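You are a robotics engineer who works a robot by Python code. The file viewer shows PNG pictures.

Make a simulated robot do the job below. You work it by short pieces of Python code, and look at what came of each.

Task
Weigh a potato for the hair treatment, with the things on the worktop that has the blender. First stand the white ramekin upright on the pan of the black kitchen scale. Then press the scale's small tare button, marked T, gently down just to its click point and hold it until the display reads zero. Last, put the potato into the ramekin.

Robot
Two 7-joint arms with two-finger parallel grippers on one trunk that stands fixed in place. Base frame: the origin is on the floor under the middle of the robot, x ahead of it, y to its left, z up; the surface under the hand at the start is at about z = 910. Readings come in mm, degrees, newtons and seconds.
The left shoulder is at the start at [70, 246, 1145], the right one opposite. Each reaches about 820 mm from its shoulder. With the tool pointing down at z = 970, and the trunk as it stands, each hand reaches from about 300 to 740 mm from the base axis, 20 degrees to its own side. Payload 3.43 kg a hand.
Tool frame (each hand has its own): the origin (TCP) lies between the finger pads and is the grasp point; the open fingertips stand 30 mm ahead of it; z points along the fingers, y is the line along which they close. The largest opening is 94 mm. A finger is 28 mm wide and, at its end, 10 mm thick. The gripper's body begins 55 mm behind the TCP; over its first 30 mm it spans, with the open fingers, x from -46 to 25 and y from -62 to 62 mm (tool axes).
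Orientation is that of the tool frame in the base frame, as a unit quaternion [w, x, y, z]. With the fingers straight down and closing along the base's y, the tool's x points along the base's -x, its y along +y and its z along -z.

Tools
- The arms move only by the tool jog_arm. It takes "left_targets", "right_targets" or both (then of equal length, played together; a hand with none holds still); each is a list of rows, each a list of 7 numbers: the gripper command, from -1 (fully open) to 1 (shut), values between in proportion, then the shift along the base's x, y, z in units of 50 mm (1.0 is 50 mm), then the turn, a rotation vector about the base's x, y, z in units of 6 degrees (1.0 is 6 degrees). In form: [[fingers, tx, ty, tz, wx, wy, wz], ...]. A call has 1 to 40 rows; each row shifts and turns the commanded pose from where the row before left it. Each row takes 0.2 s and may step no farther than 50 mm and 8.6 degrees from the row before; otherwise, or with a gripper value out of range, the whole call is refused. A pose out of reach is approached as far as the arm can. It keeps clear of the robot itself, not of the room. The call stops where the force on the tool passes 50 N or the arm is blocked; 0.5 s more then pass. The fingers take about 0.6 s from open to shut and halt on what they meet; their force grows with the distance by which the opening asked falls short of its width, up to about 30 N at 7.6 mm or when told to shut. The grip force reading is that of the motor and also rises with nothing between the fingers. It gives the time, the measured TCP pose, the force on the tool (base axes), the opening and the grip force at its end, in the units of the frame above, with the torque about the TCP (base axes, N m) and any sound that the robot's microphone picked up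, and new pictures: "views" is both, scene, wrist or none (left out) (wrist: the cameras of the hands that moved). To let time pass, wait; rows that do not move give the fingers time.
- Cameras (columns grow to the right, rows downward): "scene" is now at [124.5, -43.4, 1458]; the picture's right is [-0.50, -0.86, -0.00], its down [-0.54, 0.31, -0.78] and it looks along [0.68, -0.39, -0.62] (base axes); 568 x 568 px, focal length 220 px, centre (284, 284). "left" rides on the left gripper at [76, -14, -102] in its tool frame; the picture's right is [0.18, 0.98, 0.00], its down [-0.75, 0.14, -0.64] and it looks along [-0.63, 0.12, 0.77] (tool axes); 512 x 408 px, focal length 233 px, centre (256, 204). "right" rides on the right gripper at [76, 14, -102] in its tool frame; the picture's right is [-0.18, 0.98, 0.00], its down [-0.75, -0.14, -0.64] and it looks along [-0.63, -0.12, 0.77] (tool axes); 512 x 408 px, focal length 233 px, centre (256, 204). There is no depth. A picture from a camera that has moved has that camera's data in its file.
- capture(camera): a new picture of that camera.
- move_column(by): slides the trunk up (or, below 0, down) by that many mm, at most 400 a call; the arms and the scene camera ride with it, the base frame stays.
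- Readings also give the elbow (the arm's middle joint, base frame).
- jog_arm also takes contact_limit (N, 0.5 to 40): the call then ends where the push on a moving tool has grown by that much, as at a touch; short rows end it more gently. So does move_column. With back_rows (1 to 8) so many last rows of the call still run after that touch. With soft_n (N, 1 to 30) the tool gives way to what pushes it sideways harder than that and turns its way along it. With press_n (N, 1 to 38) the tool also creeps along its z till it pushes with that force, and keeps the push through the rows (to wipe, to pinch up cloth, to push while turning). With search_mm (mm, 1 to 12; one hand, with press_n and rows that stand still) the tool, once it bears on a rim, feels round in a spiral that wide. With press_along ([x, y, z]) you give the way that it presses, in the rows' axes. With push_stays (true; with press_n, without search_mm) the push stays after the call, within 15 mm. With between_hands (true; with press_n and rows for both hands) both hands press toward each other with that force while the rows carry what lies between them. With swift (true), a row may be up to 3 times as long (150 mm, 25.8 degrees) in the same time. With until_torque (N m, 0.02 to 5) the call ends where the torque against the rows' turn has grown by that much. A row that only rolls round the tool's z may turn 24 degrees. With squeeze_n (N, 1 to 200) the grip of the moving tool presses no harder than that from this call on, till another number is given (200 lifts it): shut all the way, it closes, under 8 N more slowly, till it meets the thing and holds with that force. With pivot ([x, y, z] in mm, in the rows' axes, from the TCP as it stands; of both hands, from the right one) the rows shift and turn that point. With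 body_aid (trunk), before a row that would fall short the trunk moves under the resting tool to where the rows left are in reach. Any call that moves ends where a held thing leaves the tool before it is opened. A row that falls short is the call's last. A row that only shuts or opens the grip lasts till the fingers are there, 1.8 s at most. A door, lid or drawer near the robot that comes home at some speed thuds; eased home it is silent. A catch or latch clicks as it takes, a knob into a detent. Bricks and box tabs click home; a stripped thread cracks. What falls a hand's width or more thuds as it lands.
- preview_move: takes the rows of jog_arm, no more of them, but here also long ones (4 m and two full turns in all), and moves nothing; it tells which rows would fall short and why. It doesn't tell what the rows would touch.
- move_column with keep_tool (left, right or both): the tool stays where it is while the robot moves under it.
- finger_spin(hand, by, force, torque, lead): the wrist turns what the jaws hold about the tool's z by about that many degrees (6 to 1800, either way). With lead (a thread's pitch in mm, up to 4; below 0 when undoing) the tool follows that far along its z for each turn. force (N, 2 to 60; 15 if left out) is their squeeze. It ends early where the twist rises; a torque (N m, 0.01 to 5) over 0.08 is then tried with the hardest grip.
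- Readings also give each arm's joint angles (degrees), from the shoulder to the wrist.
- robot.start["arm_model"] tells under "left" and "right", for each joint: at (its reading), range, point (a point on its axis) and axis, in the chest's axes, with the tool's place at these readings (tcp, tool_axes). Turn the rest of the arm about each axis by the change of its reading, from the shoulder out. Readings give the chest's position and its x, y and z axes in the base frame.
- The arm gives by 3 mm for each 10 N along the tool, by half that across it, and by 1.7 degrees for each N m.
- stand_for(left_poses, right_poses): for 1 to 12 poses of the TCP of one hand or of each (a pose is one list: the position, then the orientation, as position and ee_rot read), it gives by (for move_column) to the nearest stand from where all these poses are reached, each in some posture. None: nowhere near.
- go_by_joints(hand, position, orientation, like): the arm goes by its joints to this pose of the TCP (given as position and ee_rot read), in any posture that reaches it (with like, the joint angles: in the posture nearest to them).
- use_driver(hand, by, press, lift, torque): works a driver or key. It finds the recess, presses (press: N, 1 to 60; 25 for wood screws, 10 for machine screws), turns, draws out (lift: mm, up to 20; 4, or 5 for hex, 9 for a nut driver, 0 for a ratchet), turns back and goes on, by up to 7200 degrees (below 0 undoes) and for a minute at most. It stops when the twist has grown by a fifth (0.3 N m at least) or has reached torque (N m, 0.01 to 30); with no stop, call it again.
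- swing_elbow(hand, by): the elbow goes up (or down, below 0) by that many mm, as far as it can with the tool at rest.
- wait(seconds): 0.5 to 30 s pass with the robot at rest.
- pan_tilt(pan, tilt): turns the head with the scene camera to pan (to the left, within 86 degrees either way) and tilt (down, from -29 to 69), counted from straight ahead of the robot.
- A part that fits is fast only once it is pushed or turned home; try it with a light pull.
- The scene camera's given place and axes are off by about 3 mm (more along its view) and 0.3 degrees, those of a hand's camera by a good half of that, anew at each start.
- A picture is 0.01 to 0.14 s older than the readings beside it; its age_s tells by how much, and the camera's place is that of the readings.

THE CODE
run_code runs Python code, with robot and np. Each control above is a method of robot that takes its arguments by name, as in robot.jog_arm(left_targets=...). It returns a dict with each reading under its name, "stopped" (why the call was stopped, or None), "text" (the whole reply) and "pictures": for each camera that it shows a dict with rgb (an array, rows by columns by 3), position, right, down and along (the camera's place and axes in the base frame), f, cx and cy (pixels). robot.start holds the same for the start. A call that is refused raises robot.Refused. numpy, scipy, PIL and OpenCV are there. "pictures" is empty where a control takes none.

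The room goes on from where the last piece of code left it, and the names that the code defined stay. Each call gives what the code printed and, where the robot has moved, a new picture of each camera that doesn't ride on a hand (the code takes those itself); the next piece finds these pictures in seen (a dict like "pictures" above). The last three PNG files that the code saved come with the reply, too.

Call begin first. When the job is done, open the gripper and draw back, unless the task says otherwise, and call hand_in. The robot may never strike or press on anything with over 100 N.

Request:
begin()

```text
The code runs in /workdir/runs/start0.
time: 0.0
left_position: [488.6, -12.9, 1177.2]
left_ee_rot: [0.0, 0.0, 1.0, 0.0]
left_force: [-0.2, -0.1, 0.4]
left_wrist_torque: [-0.02, 0.01, -0.01]
left_width: 93.8
left_grasp_force: 0.1
left_joint angles: [146.0, -0.6, 48.7, 72.0, 6.8, -101.5, 77.6]
left_elbow: [247.6, 220.6, 1373.6]
right_position: [417.5, -414.4, 1264.3]
right_ee_rot: [-0.001, 0.0, 1.0, 0.0]
right_force: [0.1, 0.1, 0.5]
right_wrist_torque: [0.0, -0.01, -0.01]
right_width: 94.1
right_grasp_force: 0.1
right_joint angles: [169.4, 58.2, 38.4, 87.2, 61.0, 150.2, 136.1]
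right_elbow: [123.5, -484.0, 1308.0]
trunk travel left (down, up): [-725.0, 115.0]
chest position: [0.7, -0.2, 1143.9]
chest axes: [[1.0, 0.0, -0.0001], [0.0, 1.0, 0.0002], [0.0001, -0.0002, 1.0]]
head pan, tilt: [-30.2, 38.5]
at 0 s; pictures: scene
```

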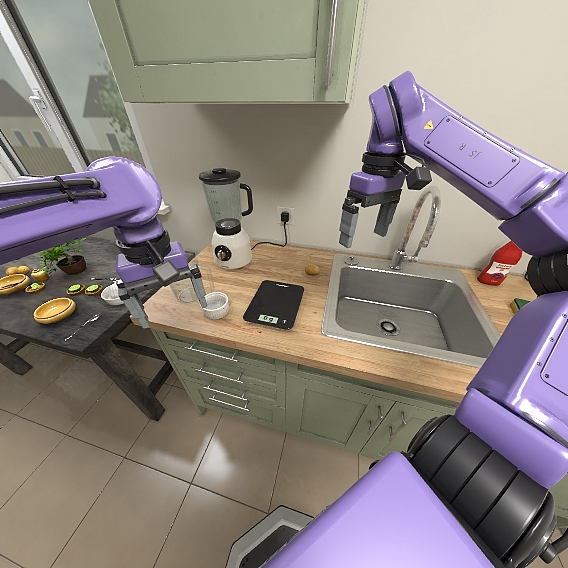

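```python
from PIL import Image
import json
print(robot.start.keys())
def save(p,name,scale=2,crop=None):
    im=Image.fromarray(p['rgb'].astype(np.uint8))
    if crop: im=im.crop(crop)
    im=im.resize((int(im.width*scale),int(im.height*scale)),Image.LANCZOS)
    im.save(name)
s=robot.capture(camera='scene'); print(s.keys())
S0=s['pictures']['scene']
save(S0,'s.png',4,(140,150,400,370))
L0=robot.capture(camera='left')['pictures']['left']; save(L0,'l.png')
R0=robot.capture(camera='right')['pictures']['right']; save(R0,'r.png')
for p in (S0,L0,R0): print({k:v for k,v in p.items() if k!='rgb'})
print(robot.start['arm_model'])
```

```text
dict_keys(['stopped', 'text', 'time', 'left_position', 'left_ee_rot', 'left_force', 'left_wrist_torque', 'left_width', 'left_grasp_force', 'left_joint angles', 'left_elbow', 'right_position', 'right_ee_rot', 'right_force', 'right_wrist_torque', 'right_width', 'right_grasp_force', 'right_joint angles', 'right_elbow', 'trunk travel left (down, up)', 'chest position', 'chest axes', 'head pan, tilt', 'pictures', 'arm_model'])
dict_keys(['stopped', 'text', 'taken', 'pictures'])
{'position': array([ 124.5,  -43.4, 1458. ]), 'right': array([-5.024e-01, -8.647e-01, -1.000e-04]), 'down': array([-0.5389,  0.3132, -0.7819]), 'along': array([ 0.6761, -0.3928, -0.6234]), 'f': 220.4, 'cx': 284.0, 'cy': 284.0, 'age_s': 0.053}
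{'position': array([ 413.1,  -26.4, 1278.7]), 'right': array([-1.844e-01,  9.829e-01,  1.000e-04]), 'down': array([0.7538, 0.1414, 0.6417]), 'along': array([ 0.6307,  0.1184, -0.767 ]), 'f': 233.2, 'cx': 256.0, 'cy': 204.0, 'age_s': 0.055}
{'position': array([ 340.8, -400.4, 1368.1]), 'right': array([ 1.841e-01,  9.829e-01, -6.000e-04]), 'down': array([ 0.7536, -0.1408,  0.642 ]), 'along': array([ 0.631 , -0.1187, -0.7667]), 'f': 233.2, 'cx': 256.0, 'cy': 204.0, 'age_s': 0.045}
{'left': {'at': [146.04, -0.57, 48.7, 72.02, 6.85, -101.47, 77.63], 'range': [[-66.0, 170.0], [-23.0, 147.0], [-147.0, 147.0], [2.0, 144.0], [-164.0, 164.0], [-164.0, 164.0], [-172.0, 172.0]], 'point': [[69.9, 177.3, 0.0], [69.9, 246.5, 0.0], [118.4, 245.6, 72.1], [247.7, 221.4, 229.1], [332.2, 151.2, 245.2], [489.0, -12.1, 222.4], [489.0, -12.1, 167.4]], 'axis': [[0.0, -1.0, 0.0002], [-0.8295, 0.0001, 0.5585], [-0.5585, 0.0099, -0.8295], [0.6269, 0.6599, -0.4142], [-0.6892, 0.7176, 0.1003], [-0.8461, -0.1854, 0.4997], [-0.0007, 0.0004, 1.0]], 'slides': [False, False, False, False, False, False, False], 'tcp': [489.1, -12.1, 32.4], 'tool_axes': [[-1.0, -0.0001, -0.0007], [-0.0001, 1.0, -0.0004], [0.0007, -0.0004, -1.0]]}, 'right': {'at': [169.41, 58.22, 38.41, 87.15, 60.98, 150.17, 136.13], 'range': [[-66.0, 170.0], [-23.0, 147.0], [-147.0, 147.0], [2.0, 144.0], [-164.0, 164.0], [-164.0, 164.0], [-172.0, 172.0]], 'point': [[69.9, -176.9, 0.1], [69.9, -246.1, 0.1], [78.3, -319.9, 45.1], [123.6, -482.4, 161.2], [218.4, -477.6, 218.9], [416.5, -412.9, 309.9], [416.5, -412.9, 254.9]], 'axis': [[0.0, -1.0, 0.0002], [0.983, 0.0, -0.1837], [0.0968, -0.8499, 0.5179], [-0.4884, 0.4129, 0.7688], [0.871, 0.2847, 0.4004], [0.6002, 0.6241, -0.5003], [0.0002, -0.0003, -1.0]], 'slides': [False, False, False, False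, False, False, False], 'tcp': [416.5, -412.9, 119.9], 'tool_axes': [[-1.0, 0.0001, -0.0002], [0.0001, 1.0, -0.0003], [0.0002, -0.0003, -1.0]]}}
at 0 s; pictures: s.png, l.png, r.png
```

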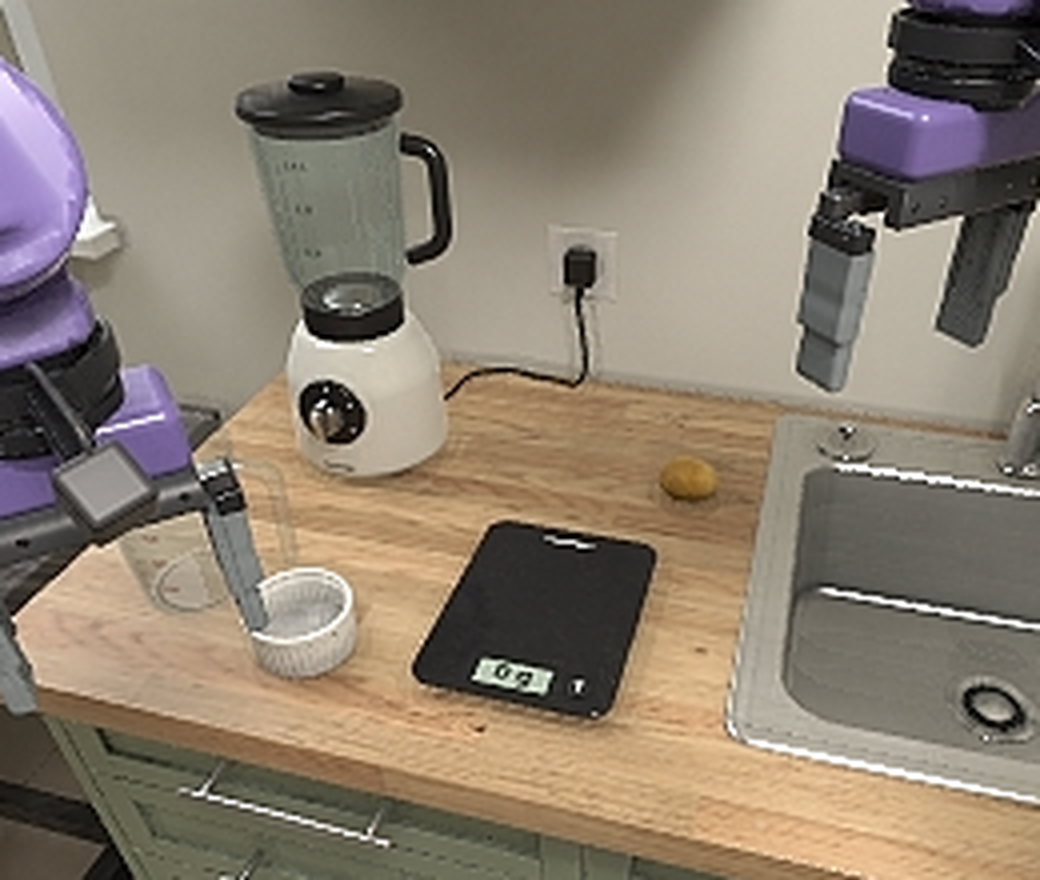

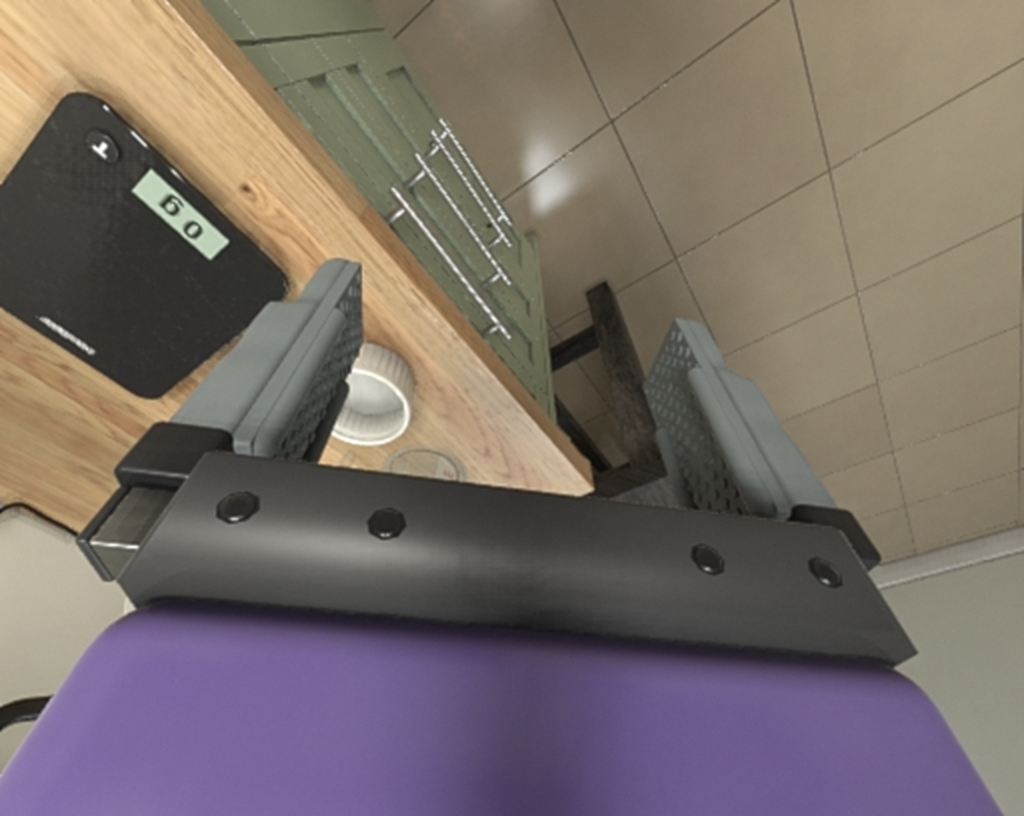

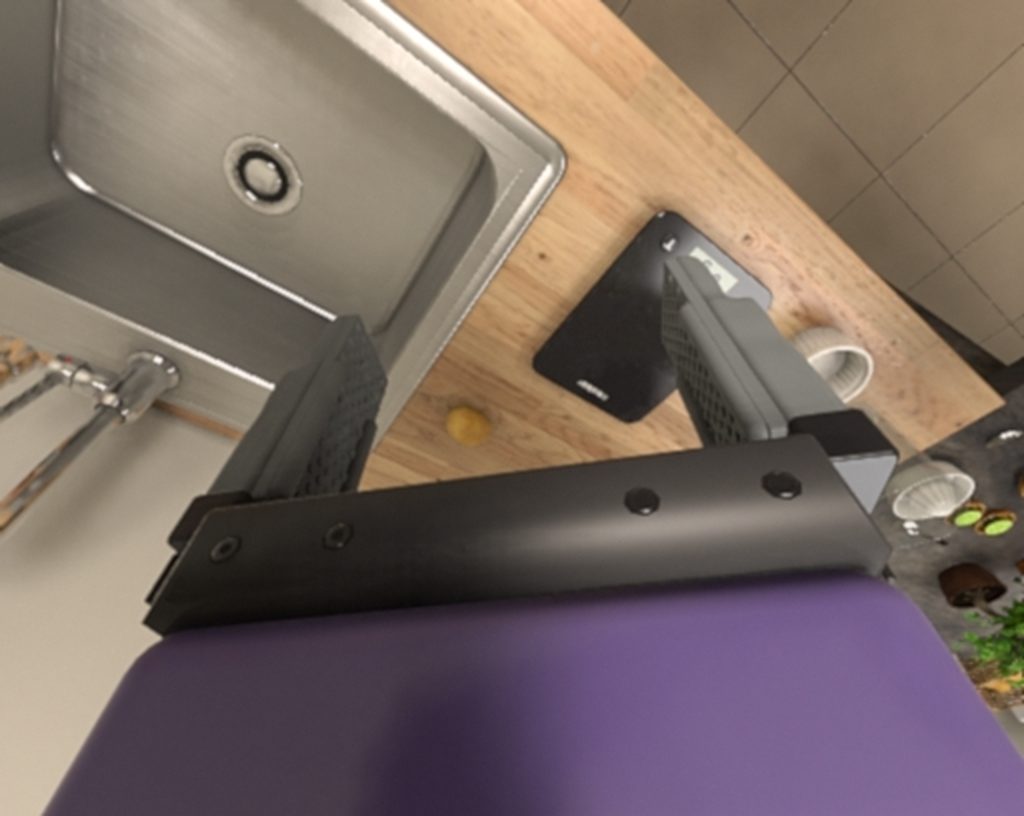

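```python
def ray(p,u,v):
    d=p['along']+p['right']*(u-p['cx'])/p['f']+p['down']*(v-p['cy'])/p['f']
    return np.array(p['position'],float),d/np.linalg.norm(d)
def onz(p,u,v,z):
    o,d=ray(p,u,v); return o+d*(z-o[2])/d[2]
def tri(*obs):
    A=np.zeros((3,3));b=np.zeros(3)
    for p,u,v in obs:
        o,d=ray(p,u,v);M=np.eye(3)-np.outer(d,d);A+=M;b+=M@o
    x=np.linalg.solve(A,b)
    return x,[round(float(np.linalg.norm(np.cross(x-ray(*ob)[0],ray(*ob)[1]))),1) for ob in obs]
def proj(p,X):
    d=np.array(X,float)-p['position'];z=d@p['along']
    return np.array([p['cx']+p['f']*(d@p['right'])/z,p['cy']+p['f']*(d@p['down'])/z])
np.set_printoptions(precision=1,suppress=True)
sc=lambda u,v:(S0,140+u/4,150+v/4)
print('T',tri(sc(578,686),(L0,51,74),(R0,334.5,122)))
print('potato',tri(sc(688,480),(R0,234,213)))
print('logo',tri(sc(570,541),(L0,33.5,167.5),(R0,296,195)))
print('knot',tri(sc(479,729),(L0,123,94),(R0,374,119)))
print('ramekin rim',tri(sc(303,603),(L0,184,203),(R0,420,185)))
for n,uv in dict(fl=(410,683),fr=(606,718),br=(660,545),bl=(495,518)).items(): print(n,onz(*sc(*uv),928))
for n,uv in dict(e1=(40,690),e2=(800,870),wall1=(450,365),wall2=(1000,436),jug=(192,583),blender=(370,440),sink=(728,738),sink2=(778,415)).items(): print(n,onz(*sc(*uv),910))
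```

```text
T (array([ 530.7, -283.3,  928.3]), [2.1, 1.5, 1.1])
potato (array([ 726.6, -530.4,  923.2]), [0.3, 0.3])
logo (array([ 694.5, -369. ,  926.6]), [1.8, 1.5, 0.6])
knot (array([ 546.4, -202.4,  909.1]), [1.7, 1.8, 1.0])
ramekin rim (array([ 692.5, -109.5,  962.8]), [7.8, 7.0, 4.5])
fl [ 603.2 -168.4  928. ]
fr [ 494.4 -284.9  928. ]
br [ 647.2 -439.6  928. ]
bl [ 764.3 -322.4  928. ]
e1 [764.4  91.9 910. ]
e2 [ 329.6 -337.7  910. ]
wall1 [1114.8 -426.7  910. ]
wall2 [ 632.4 -908.5  910. ]
jug [838.3 -43.  910. ]
blender [ 992.1 -272.3  910. ]
sink [ 442.7 -364.4  910. ]
sink2 [ 798.7 -716.5  910. ]
at 0 s; pictures: none, as the robot has not moved
```

```python
from scipy.spatial.transform import Rotation as Rot
ST={'r':robot.start}
def q2R(q): return Rot.from_quat([q[1],q[2],q[3],q[0]])
def R2q(R): x,y,z,w=R.as_quat(); return [float(w),float(x),float(y),float(z)]
def pose(h): r=ST['r']; return np.array(r[h+'_position'],float),q2R(r[h+'_ee_rot'])
DOWN=q2R([0,0,1,0])
def ori(yaw,tilt,flip=False):
    # heading yaw (deg), fingers lean forward by tilt; camera behind unless flip
    R=Rot.from_euler('z',yaw,degrees=True)*Rot.from_euler('y',-tilt,degrees=True)*DOWN
    return R*Rot.from_euler('z',180,degrees=True) if flip else R
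G={'left':-1,'right':-1}
def rows_between(p0,R0,p1,R1,g,step=35,rstep=6,n=None):
    dp=np.array(p1,float)-p0; rv=np.degrees((R1*R0.inv()).as_rotvec())
    if n is None: n=max(1,int(np.ceil(max(np.linalg.norm(dp)/step,np.linalg.norm(rv)/rstep))))
    return [[float(g)]+[float(a) for a in dp/n/50]+[float(a) for a in rv/n/6] for _ in range(n)]
def show(r,h):
    print('t',r['time'],'stopped',r['stopped'])
    for k in ('position','ee_rot','force','wrist_torque','width','grasp_force','joint angles','elbow'): print(' ',h,k,r[h+'_'+k])
    for l in r['text'].split('\n'):
        if not l.startswith(('left_','right_','time','chest axes','head pan','trunk travel')): print('  |',l)
def jog(h,rows,quiet=False,**kw):
    r=robot.jog_arm(**{h+'_targets':rows},**kw); ST['r']=r
    if not quiet: show(r,h)
    return r
def mk(h,p,R=None,g=None,step=35,rstep=6):
    p0,R0=pose(h)
    return rows_between(p0,R0,p,R0 if R is None else R,G[h] if g is None else g,step,rstep)
def goto(h,p,R=None,g=None,step=35,rstep=6,**kw):
    if g is not None: G[h]=g
    return jog(h,mk(h,p,R,g,step,rstep),**kw)
def prev(h,*wps):
    p0,R0=pose(h);rows=[]
    for p,R in wps:
        rows+=rows_between(p0,R0,p,R,G[h],60,12);p0,R0=np.array(p,float),R
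    r=robot.preview_move(**{h+'_targets':rows}); print(len(rows),r['text']); return r
def cap(c): return robot.capture(camera=c)['pictures'][c]
prev('left',([560,-75,1110],DOWN))
prev('right',([600,-150,1100],ori(10,15)),([690,-108,960],ori(10,15)))
prev('right',([620,-450,1100],ori(-22,30)),([727,-530,935],ori(-22,30)))
for t in (0,10,20,30):
    print(t,robot.stand_for(right_poses=[[690,-108,950]+R2q(ori(12,t))])['text'],'|',robot.stand_for(right_poses=[[727,-530,935]+R2q(ori(-22,t))])['text'])
```

```text
2 every row is in reach
10 every row is in reach
9 every row is in reach
0 by: None | by: None
10 by: None | by: None
20 by: 0.0 | by: None
30 by: 0.0 | by: None
at 0 s; pictures: scene
```

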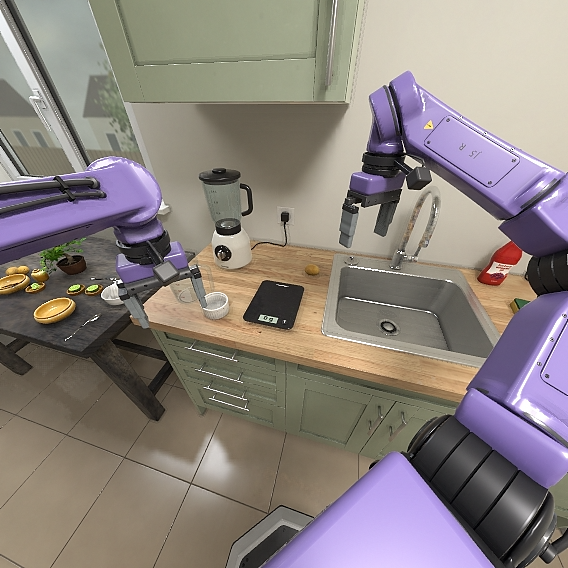

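```python
r=goto('left',[560,-85,1100],DOWN)
L1=cap('left'); save(L1,'l.png')
```

```text
t 1.4 stopped None
  left position [559.7, -86.5, 1100.7]
  left ee_rot [0.0, 0.0, 1.0, 0.0]
  left force [-0.4, 0.6, 1.1]
  left wrist_torque [-0.01, 0.0, 0.02]
  left width 93.8
  left grasp_force 0.0
  left joint angles [122.9, -19.2, 46.7, 37.6, 5.1, -107.6, 77.2]
  left elbow [304.5, 129.9, 1273.3]
  | left joints allow a turn about the tool's z of: [290.0, 0.0]
  | chest position: [0.2, 0.5, 1145.7]
at 1 s; pictures: scene, l.png
```

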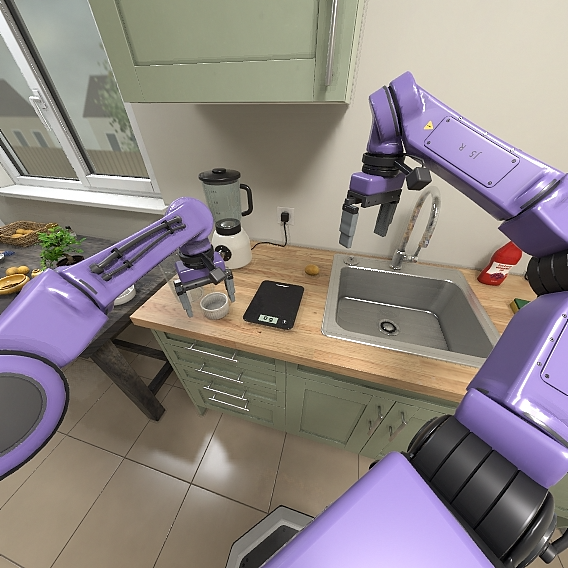

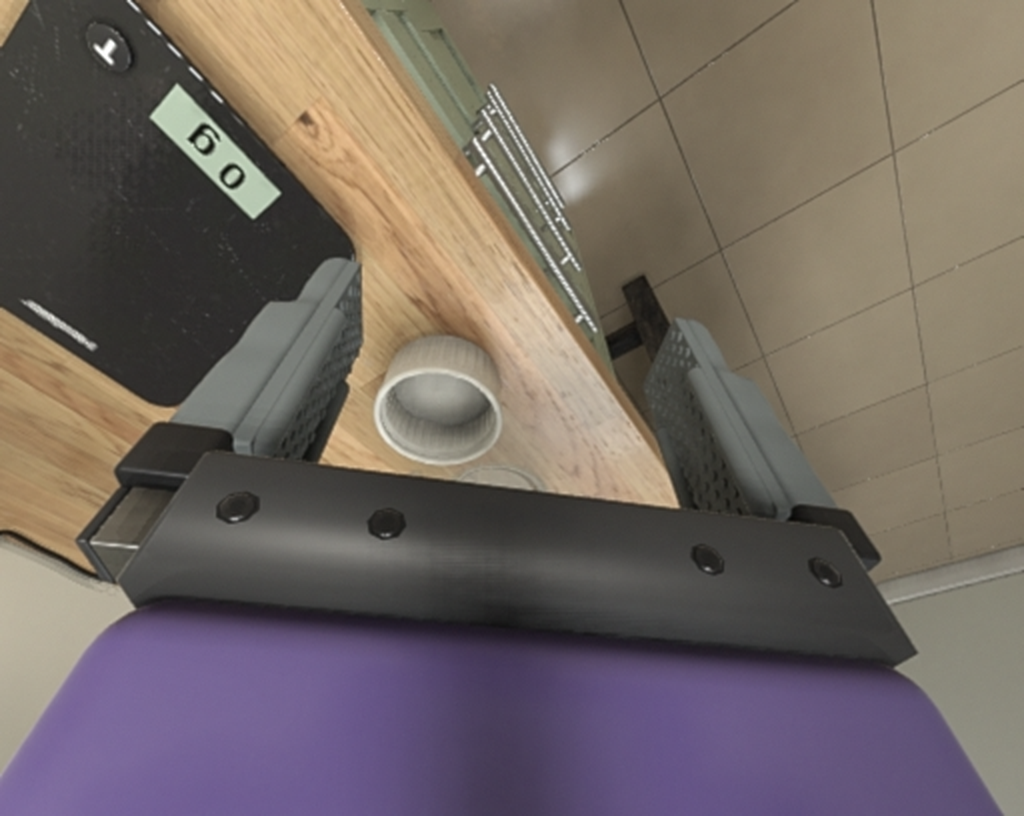

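```python
S1=seen['scene']
save(S1,'a.png',16,(190,280,240,330))
save(L1,'b.png',8,(170,150,270,250))
save(R0,'c.png',12,(385,150,450,215))
```

```text
at 1 s; pictures: a.png, b.png, c.png
```

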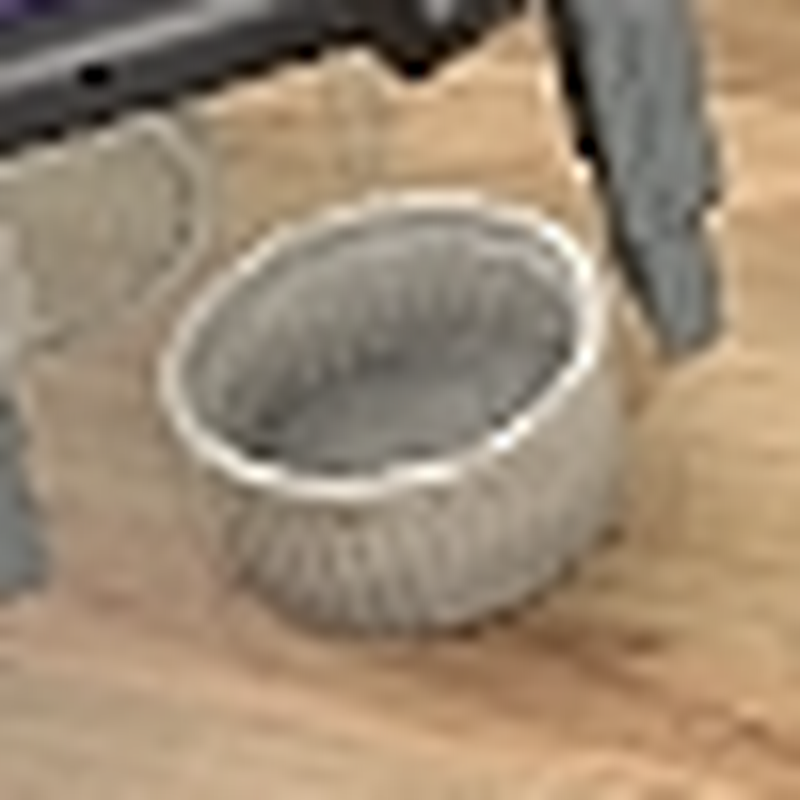

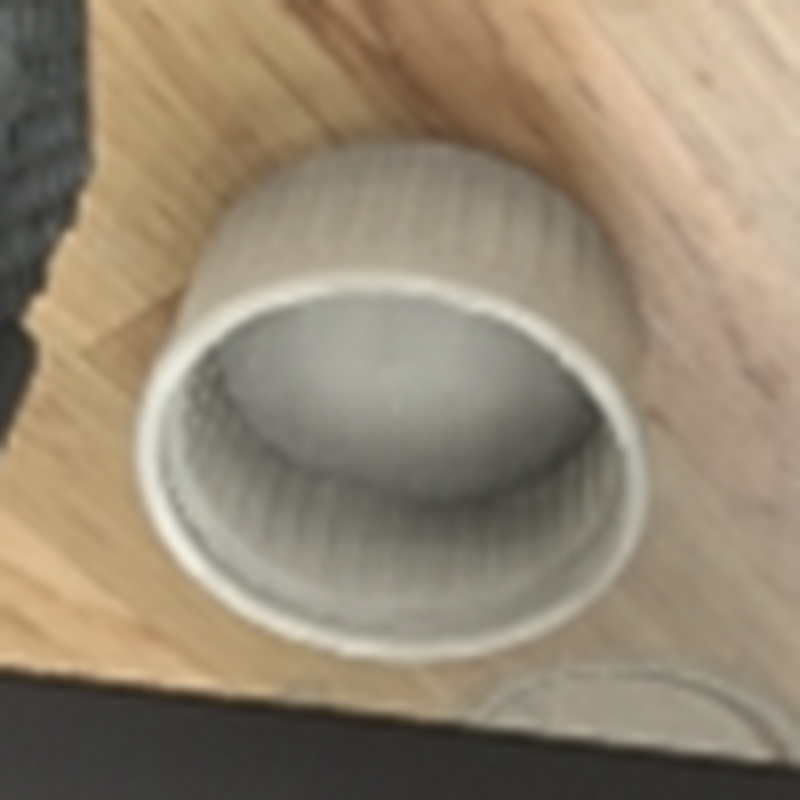

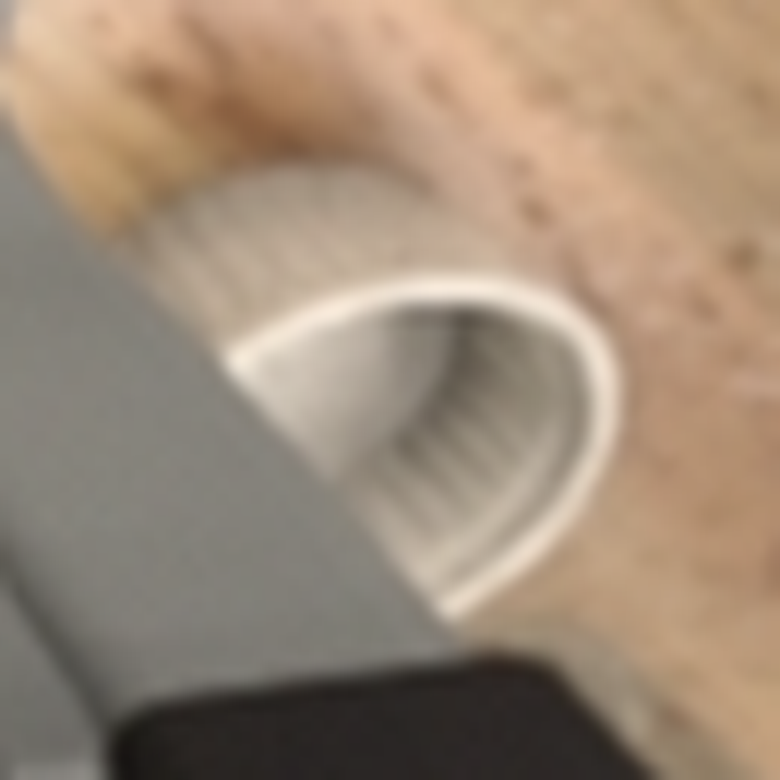

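```python
from scipy.optimize import least_squares
def fitcirc(obs,x0):
    def f(x): return [np.linalg.norm(onz(p,u,v,x[2])[:2]-x[:2])-x[3] for p,u,v in obs]
    s=least_squares(f,x0); return s.x,s.fun
obs=[(S1,190+u/16,280+v/16) for u,v in [(172,380),(230,460),(330,488),(430,475),(520,432),(585,340),(585,265),(520,212),(420,203),(300,235),(215,305)]]
obs+=[(L1,170+u/8,150+v/8) for u,v in [(148,450),(185,355),(270,298),(380,280),(500,310),(590,375),(637,480),(600,570),(510,632),(400,652),(280,622),(185,540)]]
obs+=[(R0,385+u/12,150+v/12) for u,v in [(240,358),(340,310),(450,288),(550,308),(603,390),(580,480),(520,555),(455,605)]]
print(fitcirc(obs,[690,-108,960,42]))
print('T',tri(sc(578,686),(L0,51,74),(R0,334.5,122),(L1,54,23.5)))
print('knot',tri(sc(479,729),(L0,123,94),(R0,374,119),(L1,152.5,60)))
print('bottom near', onz(L1,170+400/8,150+138/8,910), onz(S1,190+390/16,280+635/16,910))
print('jug near', onz(L1,170+620/8,150+660/8,910))
for uv in [(178,84),(150,118),(254,219),(281,194)]: print('disp',onz(L1,uv[0]/2,uv[1]/2,927))
```

```text
(array([ 709.3, -113.3,  952.8,   43. ]), array([ 0.9, -1.1, -0.7, -0.5, -0.8, -2.4,  0.4,  2.6,  2.1,  1.3, -1.2,
       -0.9, -0.6,  0.3,  1.3,  1.2,  1.2,  1.4, -0.1, -0.4,  0.4, -0.3,
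       -2. ,  0.2,  0.4,  0.8,  0.5, -0.7, -1.3, -1.1, -0.6]))
T (array([ 529.5, -283.1,  929.5]), [2.5, 0.8, 1.7, 1.8])
knot (array([ 545.8, -202.6,  909.9]), [2.0, 1.5, 1.3, 1.1])
bottom near [ 664.6 -120.1  910. ] [671.4 -93.6 910. ]
jug near [791.8 -59.1 910. ]
disp [ 537.2 -256.6  927. ]
disp [ 555.  -274.3  927. ]
disp [ 597.4 -230.7  927. ]
disp [ 580.5 -213.8  927. ]
at 1 s; pictures: none, as the robot has not moved
```

```python
r=goto('left',[480,90,1150],DOWN)
Rg=ori(8,20)
prev('right',([500,-300,1200],ori(4,10)),([670,-150,1050],Rg),([705,-155,958],Rg))
r=goto('right',[500,-300,1200],ori(4,10))
r=goto('right',[670,-150,1050],Rg)
R1=cap('right'); save(R1,'r.png')
```

```text
t 3.2 stopped None
  left position [481.9, 89.8, 1151.7]
  left ee_rot [0.001, 0.0, 1.0, -0.001]
  left force [-0.3, 1.2, 0.2]
  left wrist_torque [0.01, 0.02, -0.01]
  left width 93.8
  left grasp_force 0.1
  left joint angles [150.8, 16.1, 43.9, 90.8, -3.4, -93.9, 71.3]
  left elbow [226.4, 308.7, 1382.0]
  | left joints allow a turn about the tool's z of: [310.0, -130.0]
  | chest position: [-1.3, -0.1, 1144.7]
10 every row is in reach
t 4.8 stopped None
  right position [499.6, -297.3, 1199.5]
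  right ee_rot [0.086, -0.036, 0.996, 0.001]
  right force [0.1, 0.3, -0.3]
  right wrist_torque [0.0, 0.01, -0.02]
  right width 94.1
  right grasp_force 0.1
  right joint angles [142.0, 55.2, 63.2, 94.6, 73.2, 119.7, 170.6]
  right elbow [196.2, -469.5, 1284.1]
  | right joints allow a turn about the tool's z of: [0.0, -340.0]
  | chest position: [-1.6, 0.1, 1144.7]
t 7.0 stopped None
  right position [668.8, -150.9, 1051.1]
  right ee_rot [0.173, -0.069, 0.982, 0.014]
  right force [-0.3, 0.1, 0.3]
  right wrist_torque [-0.01, 0.0, 0.01]
  right width 94.1
  right grasp_force 0.0
  right joint angles [82.5, 24.6, 117.7, 69.1, 26.5, 113.3, 172.7]
  right elbow [341.8, -342.0, 1123.8]
  | right joints allow a turn about the tool's z of: [20.0, -360.0]
  | chest position: [0.3, 0.5, 1145.9]
at 7 s; pictures: scene, r.png
```

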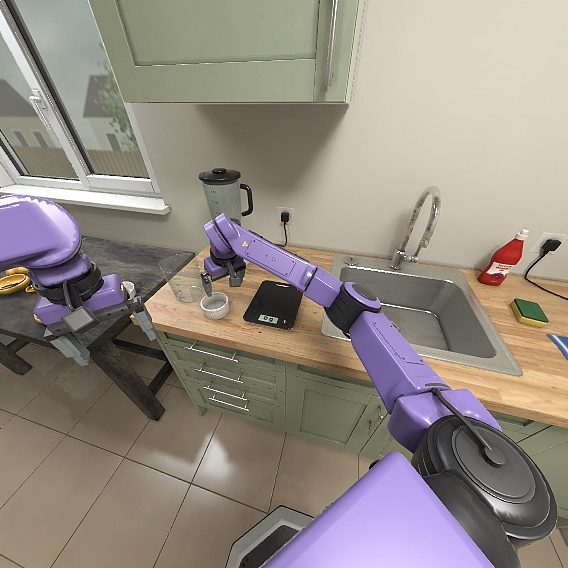

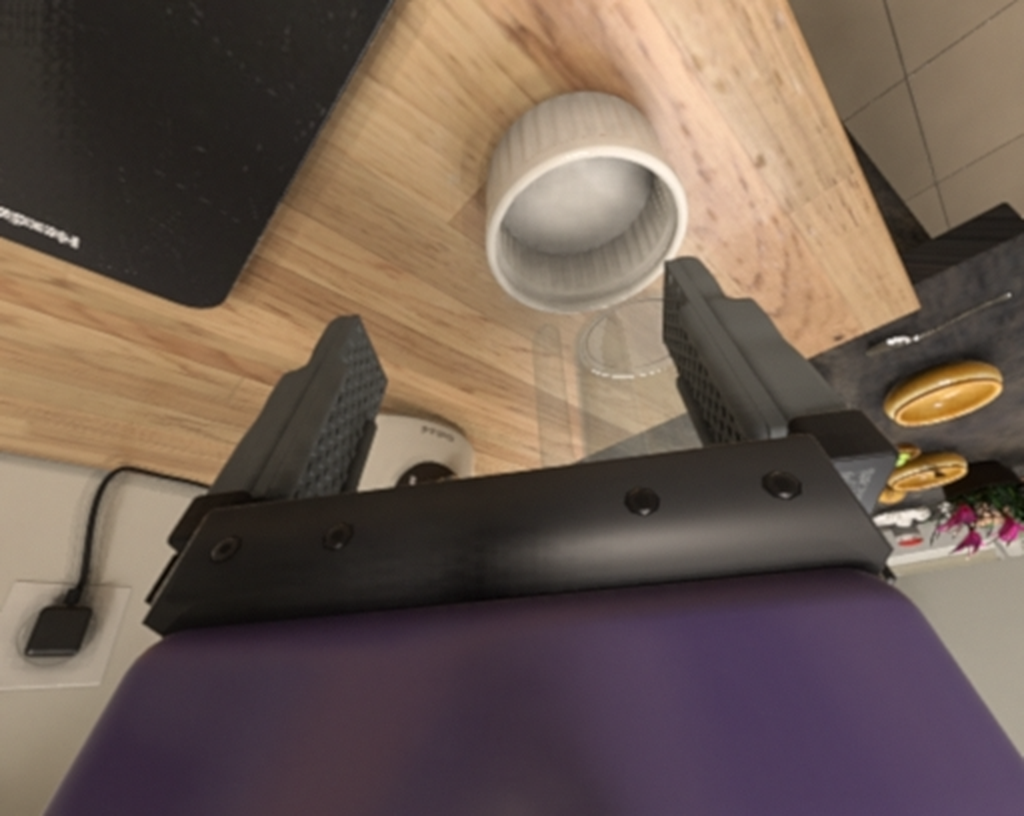

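```python
S2=seen['scene']
save(R1,'a.png',6,(230,35,370,235))
save(S2,'b.png',10,(150,230,250,330))
```

```text
at 7 s; pictures: a.png, b.png
```

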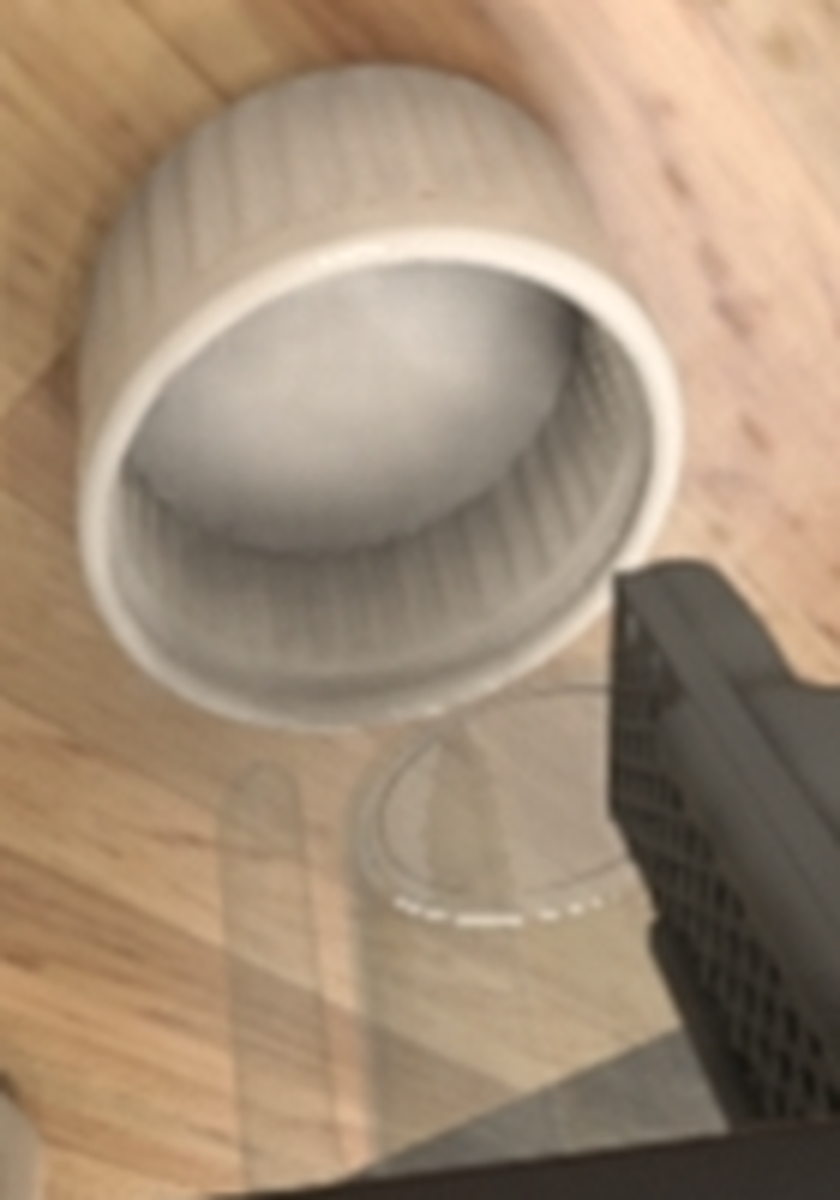

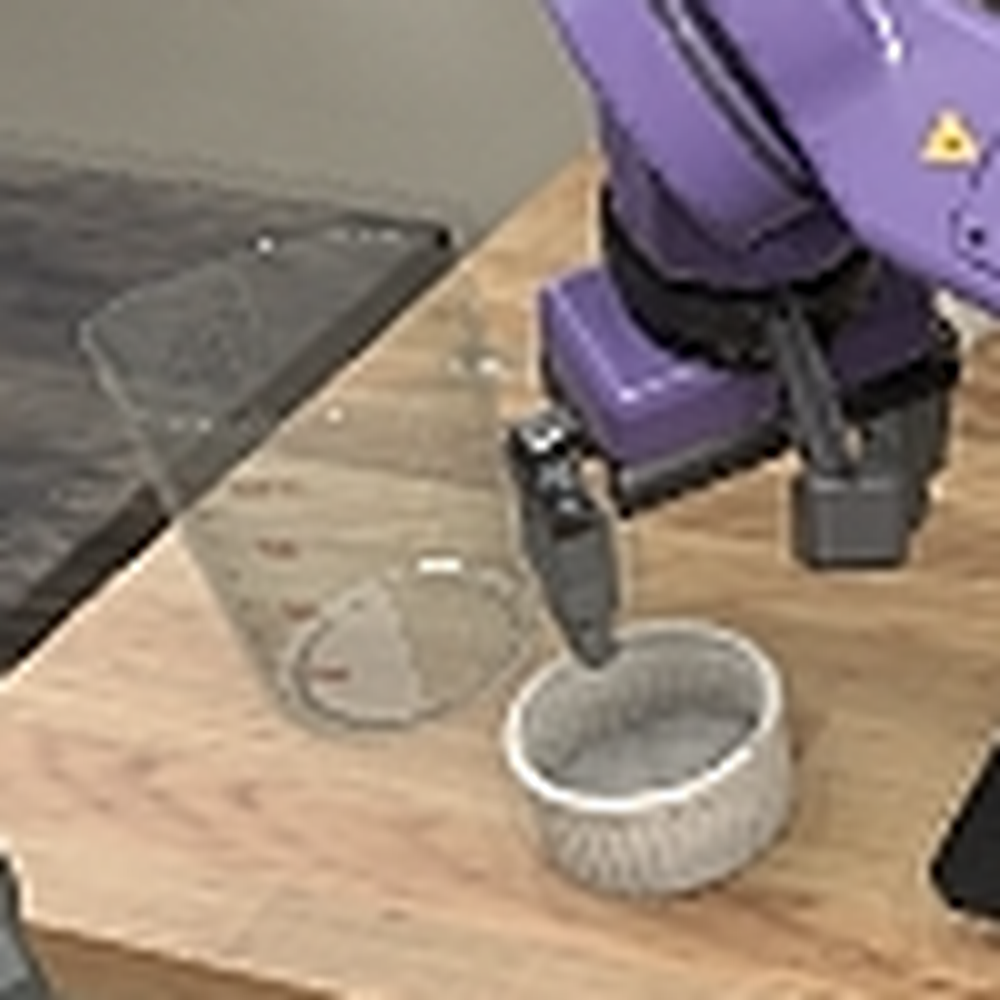

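```python
o2=[(R1,230+u/6,35+v/6) for u,v in [(95,540),(125,415),(200,322),(310,262),(430,243),(540,265),(625,325),(667,420),(650,525),(550,645),(450,700),(330,722),(210,700),(125,635)]]
print(fitcirc(obs+o2,[705,-112,957,42]))
print(fitcirc(obs[11:]+o2,[705,-112,957,42]))
for z in (950,954,958,962):
    s=least_squares(lambda x:[np.linalg.norm(onz(p,u,v,z)[:2]-x[:2])-x[2] for p,u,v in o2],[705,-112,42]); print(z,s.x,np.abs(s.fun).max())
print('handle bottom',tri((R1,230+265/6,35+765/6),(S1,190+355/16,280+175/16)))
print('jug base',onz(S2,150+410/10,230+650/10,912),onz(R1,230+530/6,35+800/6,912))
print('base near',onz(R1,230+370/6,35+63/6,912))
print('scale corner',tri((R1,102,153),(L1,85,203)))
```

```text
(array([ 709.8, -113.3,  952.6,   43.2]), array([ 0.7, -1.2, -0.7, -0.5, -0.8, -2.5,  0.2,  2.3,  1.7,  0.9, -1.5,
       -1.2, -0.6,  0.3,  1.3,  1.3,  1.3,  1.3, -0.3, -0.8,  0. , -0.7,
       -2.4,  0.1,  0.4,  0.9,  0.7, -0.6, -1.3, -1.2, -0.8, -0.4, -0.2,
        0.6,  0.5,  0.1, -0.4, -0.5, -0.2,  0.2,  0.4,  1. ,  1. ,  0.9,
        0.6]))
(array([ 711.7, -112.7,  950.1,   43.8]), array([-0.6, -0.3,  0.3,  1. ,  0.6,  0.4,  0.4, -1.1, -1.1,  0.1, -0.3,
       -1.7, -1. , -0.4,  0.5,  0.8, -0. , -0.5, -0.6, -0.3, -0.3, -0.2,
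        0.5,  0.4, -0.1, -0.6, -0.7, -0.3,  0.2,  0.6,  1.2,  1.3,  1.2,
        0.8]))
950 [ 712.5 -112.8   44.1] 0.8459878609234366
954 [ 709.  -113.8   43.1] 0.8263365751567733
958 [ 705.5 -114.7   42.1] 0.8066852883766629
962 [ 702.  -115.7   41.1] 0.7870339993624356
handle bottom (array([ 788.6, -125.2,  933.9]), [1.4, 1.4])
jug base [835.2 -53.5 912. ] [832.7 -57.2 912. ]
base near [ 665.  -112.7  912. ]
scale corner (array([ 693.8, -267.8,  989.5]), [0.2, 0.2])
at 7 s; pictures: none, as the robot has not moved
```

```python
r=goto('right',[700,-157,1005],Rg,g=0.1,step=15)
R2=cap('right'); save(R2,'r.png')
L2=cap('left'); save(L2,'l.png')
```

```text
t 8.3 stopped None
  right position [700.7, -156.3, 1004.3]
  right ee_rot [0.176, -0.07, 0.982, 0.013]
  right force [0.3, -0.4, 0.2]
  right wrist_torque [0.01, 0.01, 0.01]
  right width 42.5
  right grasp_force 0.1
  right joint angles [79.2, 20.4, 118.4, 59.2, 26.5, 104.8, 171.3]
  right elbow [347.0, -323.0, 1108.1]
  | right joints allow a turn about the tool's z of: [10.0, -350.0]
  | chest position: [0.8, 0.5, 1145.9]
at 8 s; pictures: scene, r.png, l.png
```

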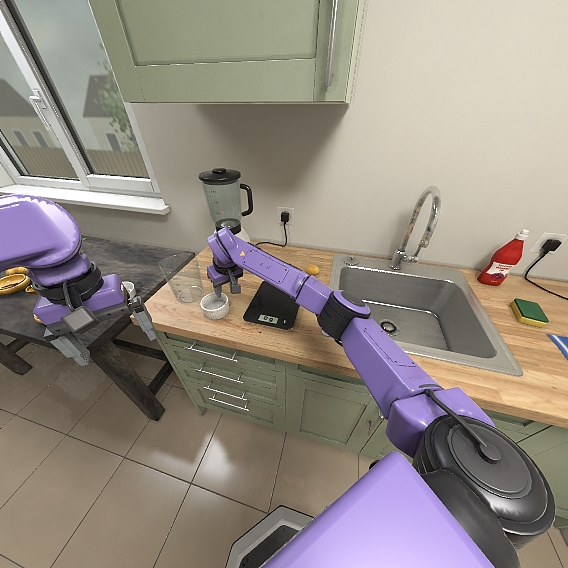

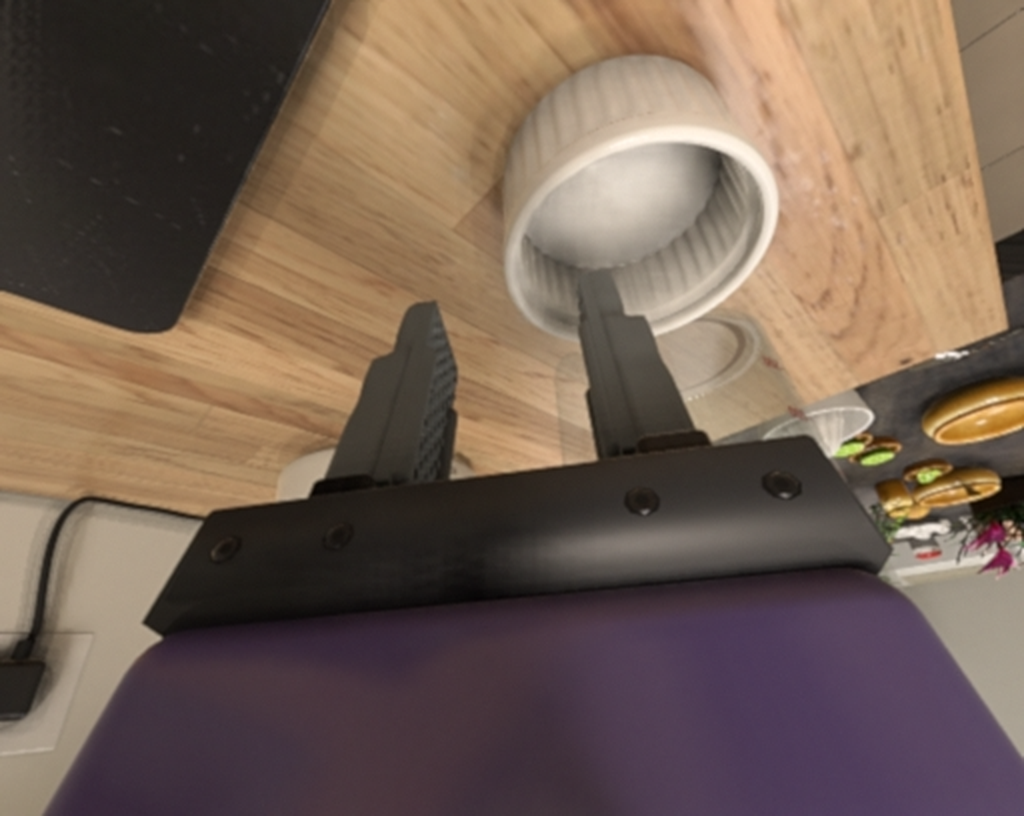

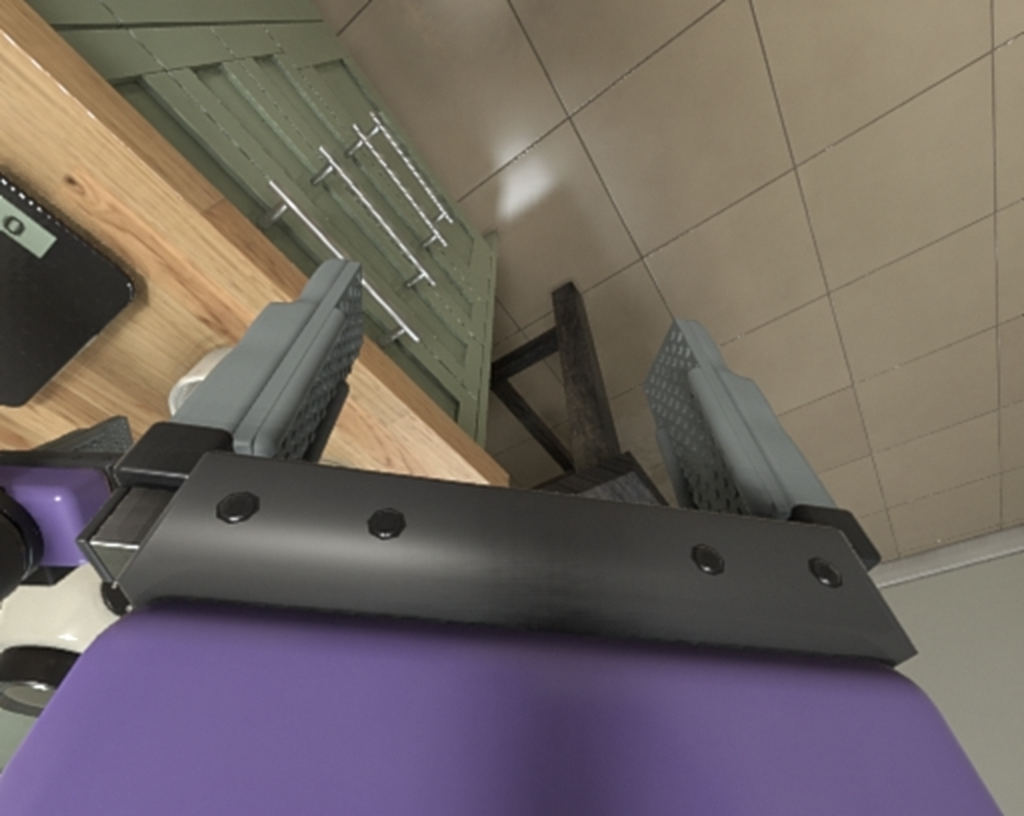

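```python
o3=[(R2,u/2,v/2) for u,v in [(511,262),(530,205),(585,157),(665,131),(730,143),(768,185),(768,230),(730,285),(680,320),(540,322)]]
print(fitcirc(o2+o3,[705,-112,957,42]))
print(fitcirc(obs+o2+o3,[705,-112,957,42])[0])
r=goto('right',[708,-156,959],Rg,step=10,contact_limit=4)
R3=cap('right'); save(R3,'r.png')
```

```text
(array([ 709.8, -112.8,  951.9,   43.5]), array([-0.2, -0.3,  0.2, -0.1, -0.6, -1.2, -1.3, -0.9, -0.3,  0.3,  1.1,
        1.4,  1.3,  0.9, -1.8,  0. ,  0.8,  1.6,  1.4,  1.2,  0.9, -1. ,
       -1.5, -1.8]))
[ 708.8 -113.3  953.2   43. ]
t 10.7 stopped None
  right position [708.3, -156.2, 957.9]
  right ee_rot [0.172, -0.065, 0.983, 0.013]
  right force [-1.1, 0.6, -0.2]
  right wrist_torque [0.0, 0.01, -0.03]
  right width 42.5
  right grasp_force 0.0
  right joint angles [75.2, 18.6, 118.9, 55.7, 26.4, 99.2, 172.8]
  right elbow [348.7, -316.0, 1086.3]
  | right joints allow a turn about the tool's z of: [10.0, -360.0]
  | chest position: [0.6, 0.6, 1145.9]
at 11 s; pictures: scene, r.png
```

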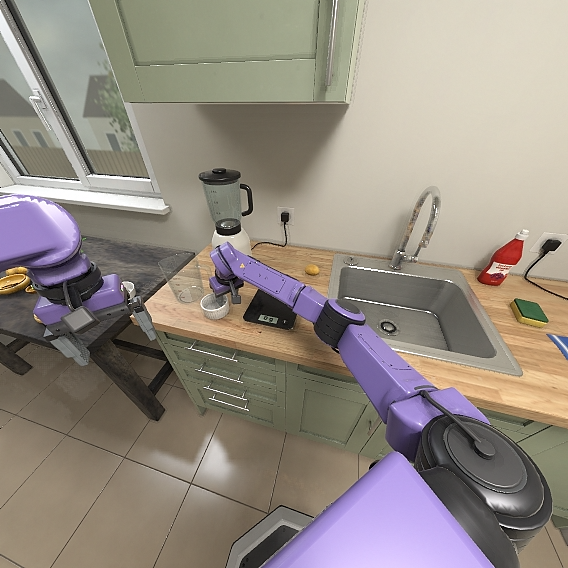

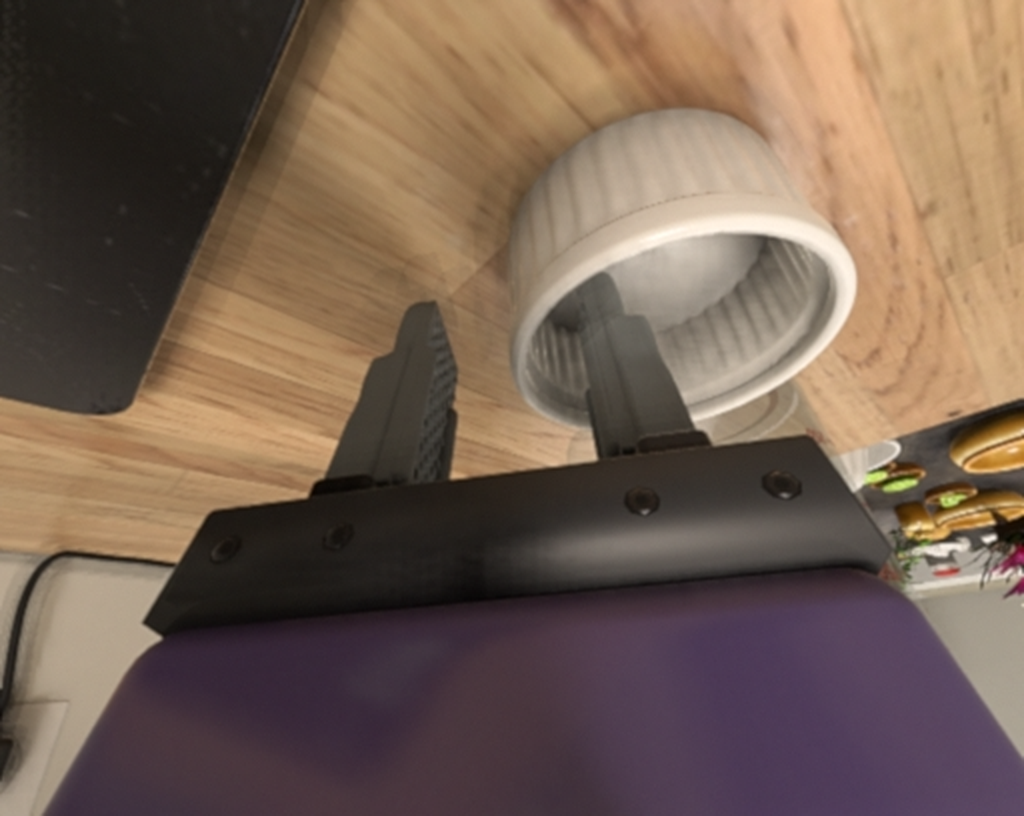

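```python
r=goto('right',[708.3,-154.8,955.5],Rg,step=10,contact_limit=4,quiet=True)
r=jog('right',[[g,0,0,0,0,0,0] for g in (0.3,0.5,0.65,0.75,0.85,0.95,1,1,1)])
G['right']=1
R4=cap('right'); save(R4,'r.png')
```

```text
t 14.0 stopped None
  right position [708.4, -155.3, 957.4]
  right ee_rot [0.173, -0.068, 0.982, 0.011]
  right force [0.4, -0.7, 1.1]
  right wrist_torque [0.17, 0.06, -0.06]
  right width 10.5
  right grasp_force 27.2
  right joint angles [75.2, 18.3, 118.6, 55.4, 26.3, 98.9, 172.6]
  right elbow [348.6, -312.9, 1086.5]
  | right joints allow a turn about the tool's z of: [10.0, -360.0]
  | chest position: [0.5, 0.6, 1145.9]
at 14 s; pictures: scene, r.png
```

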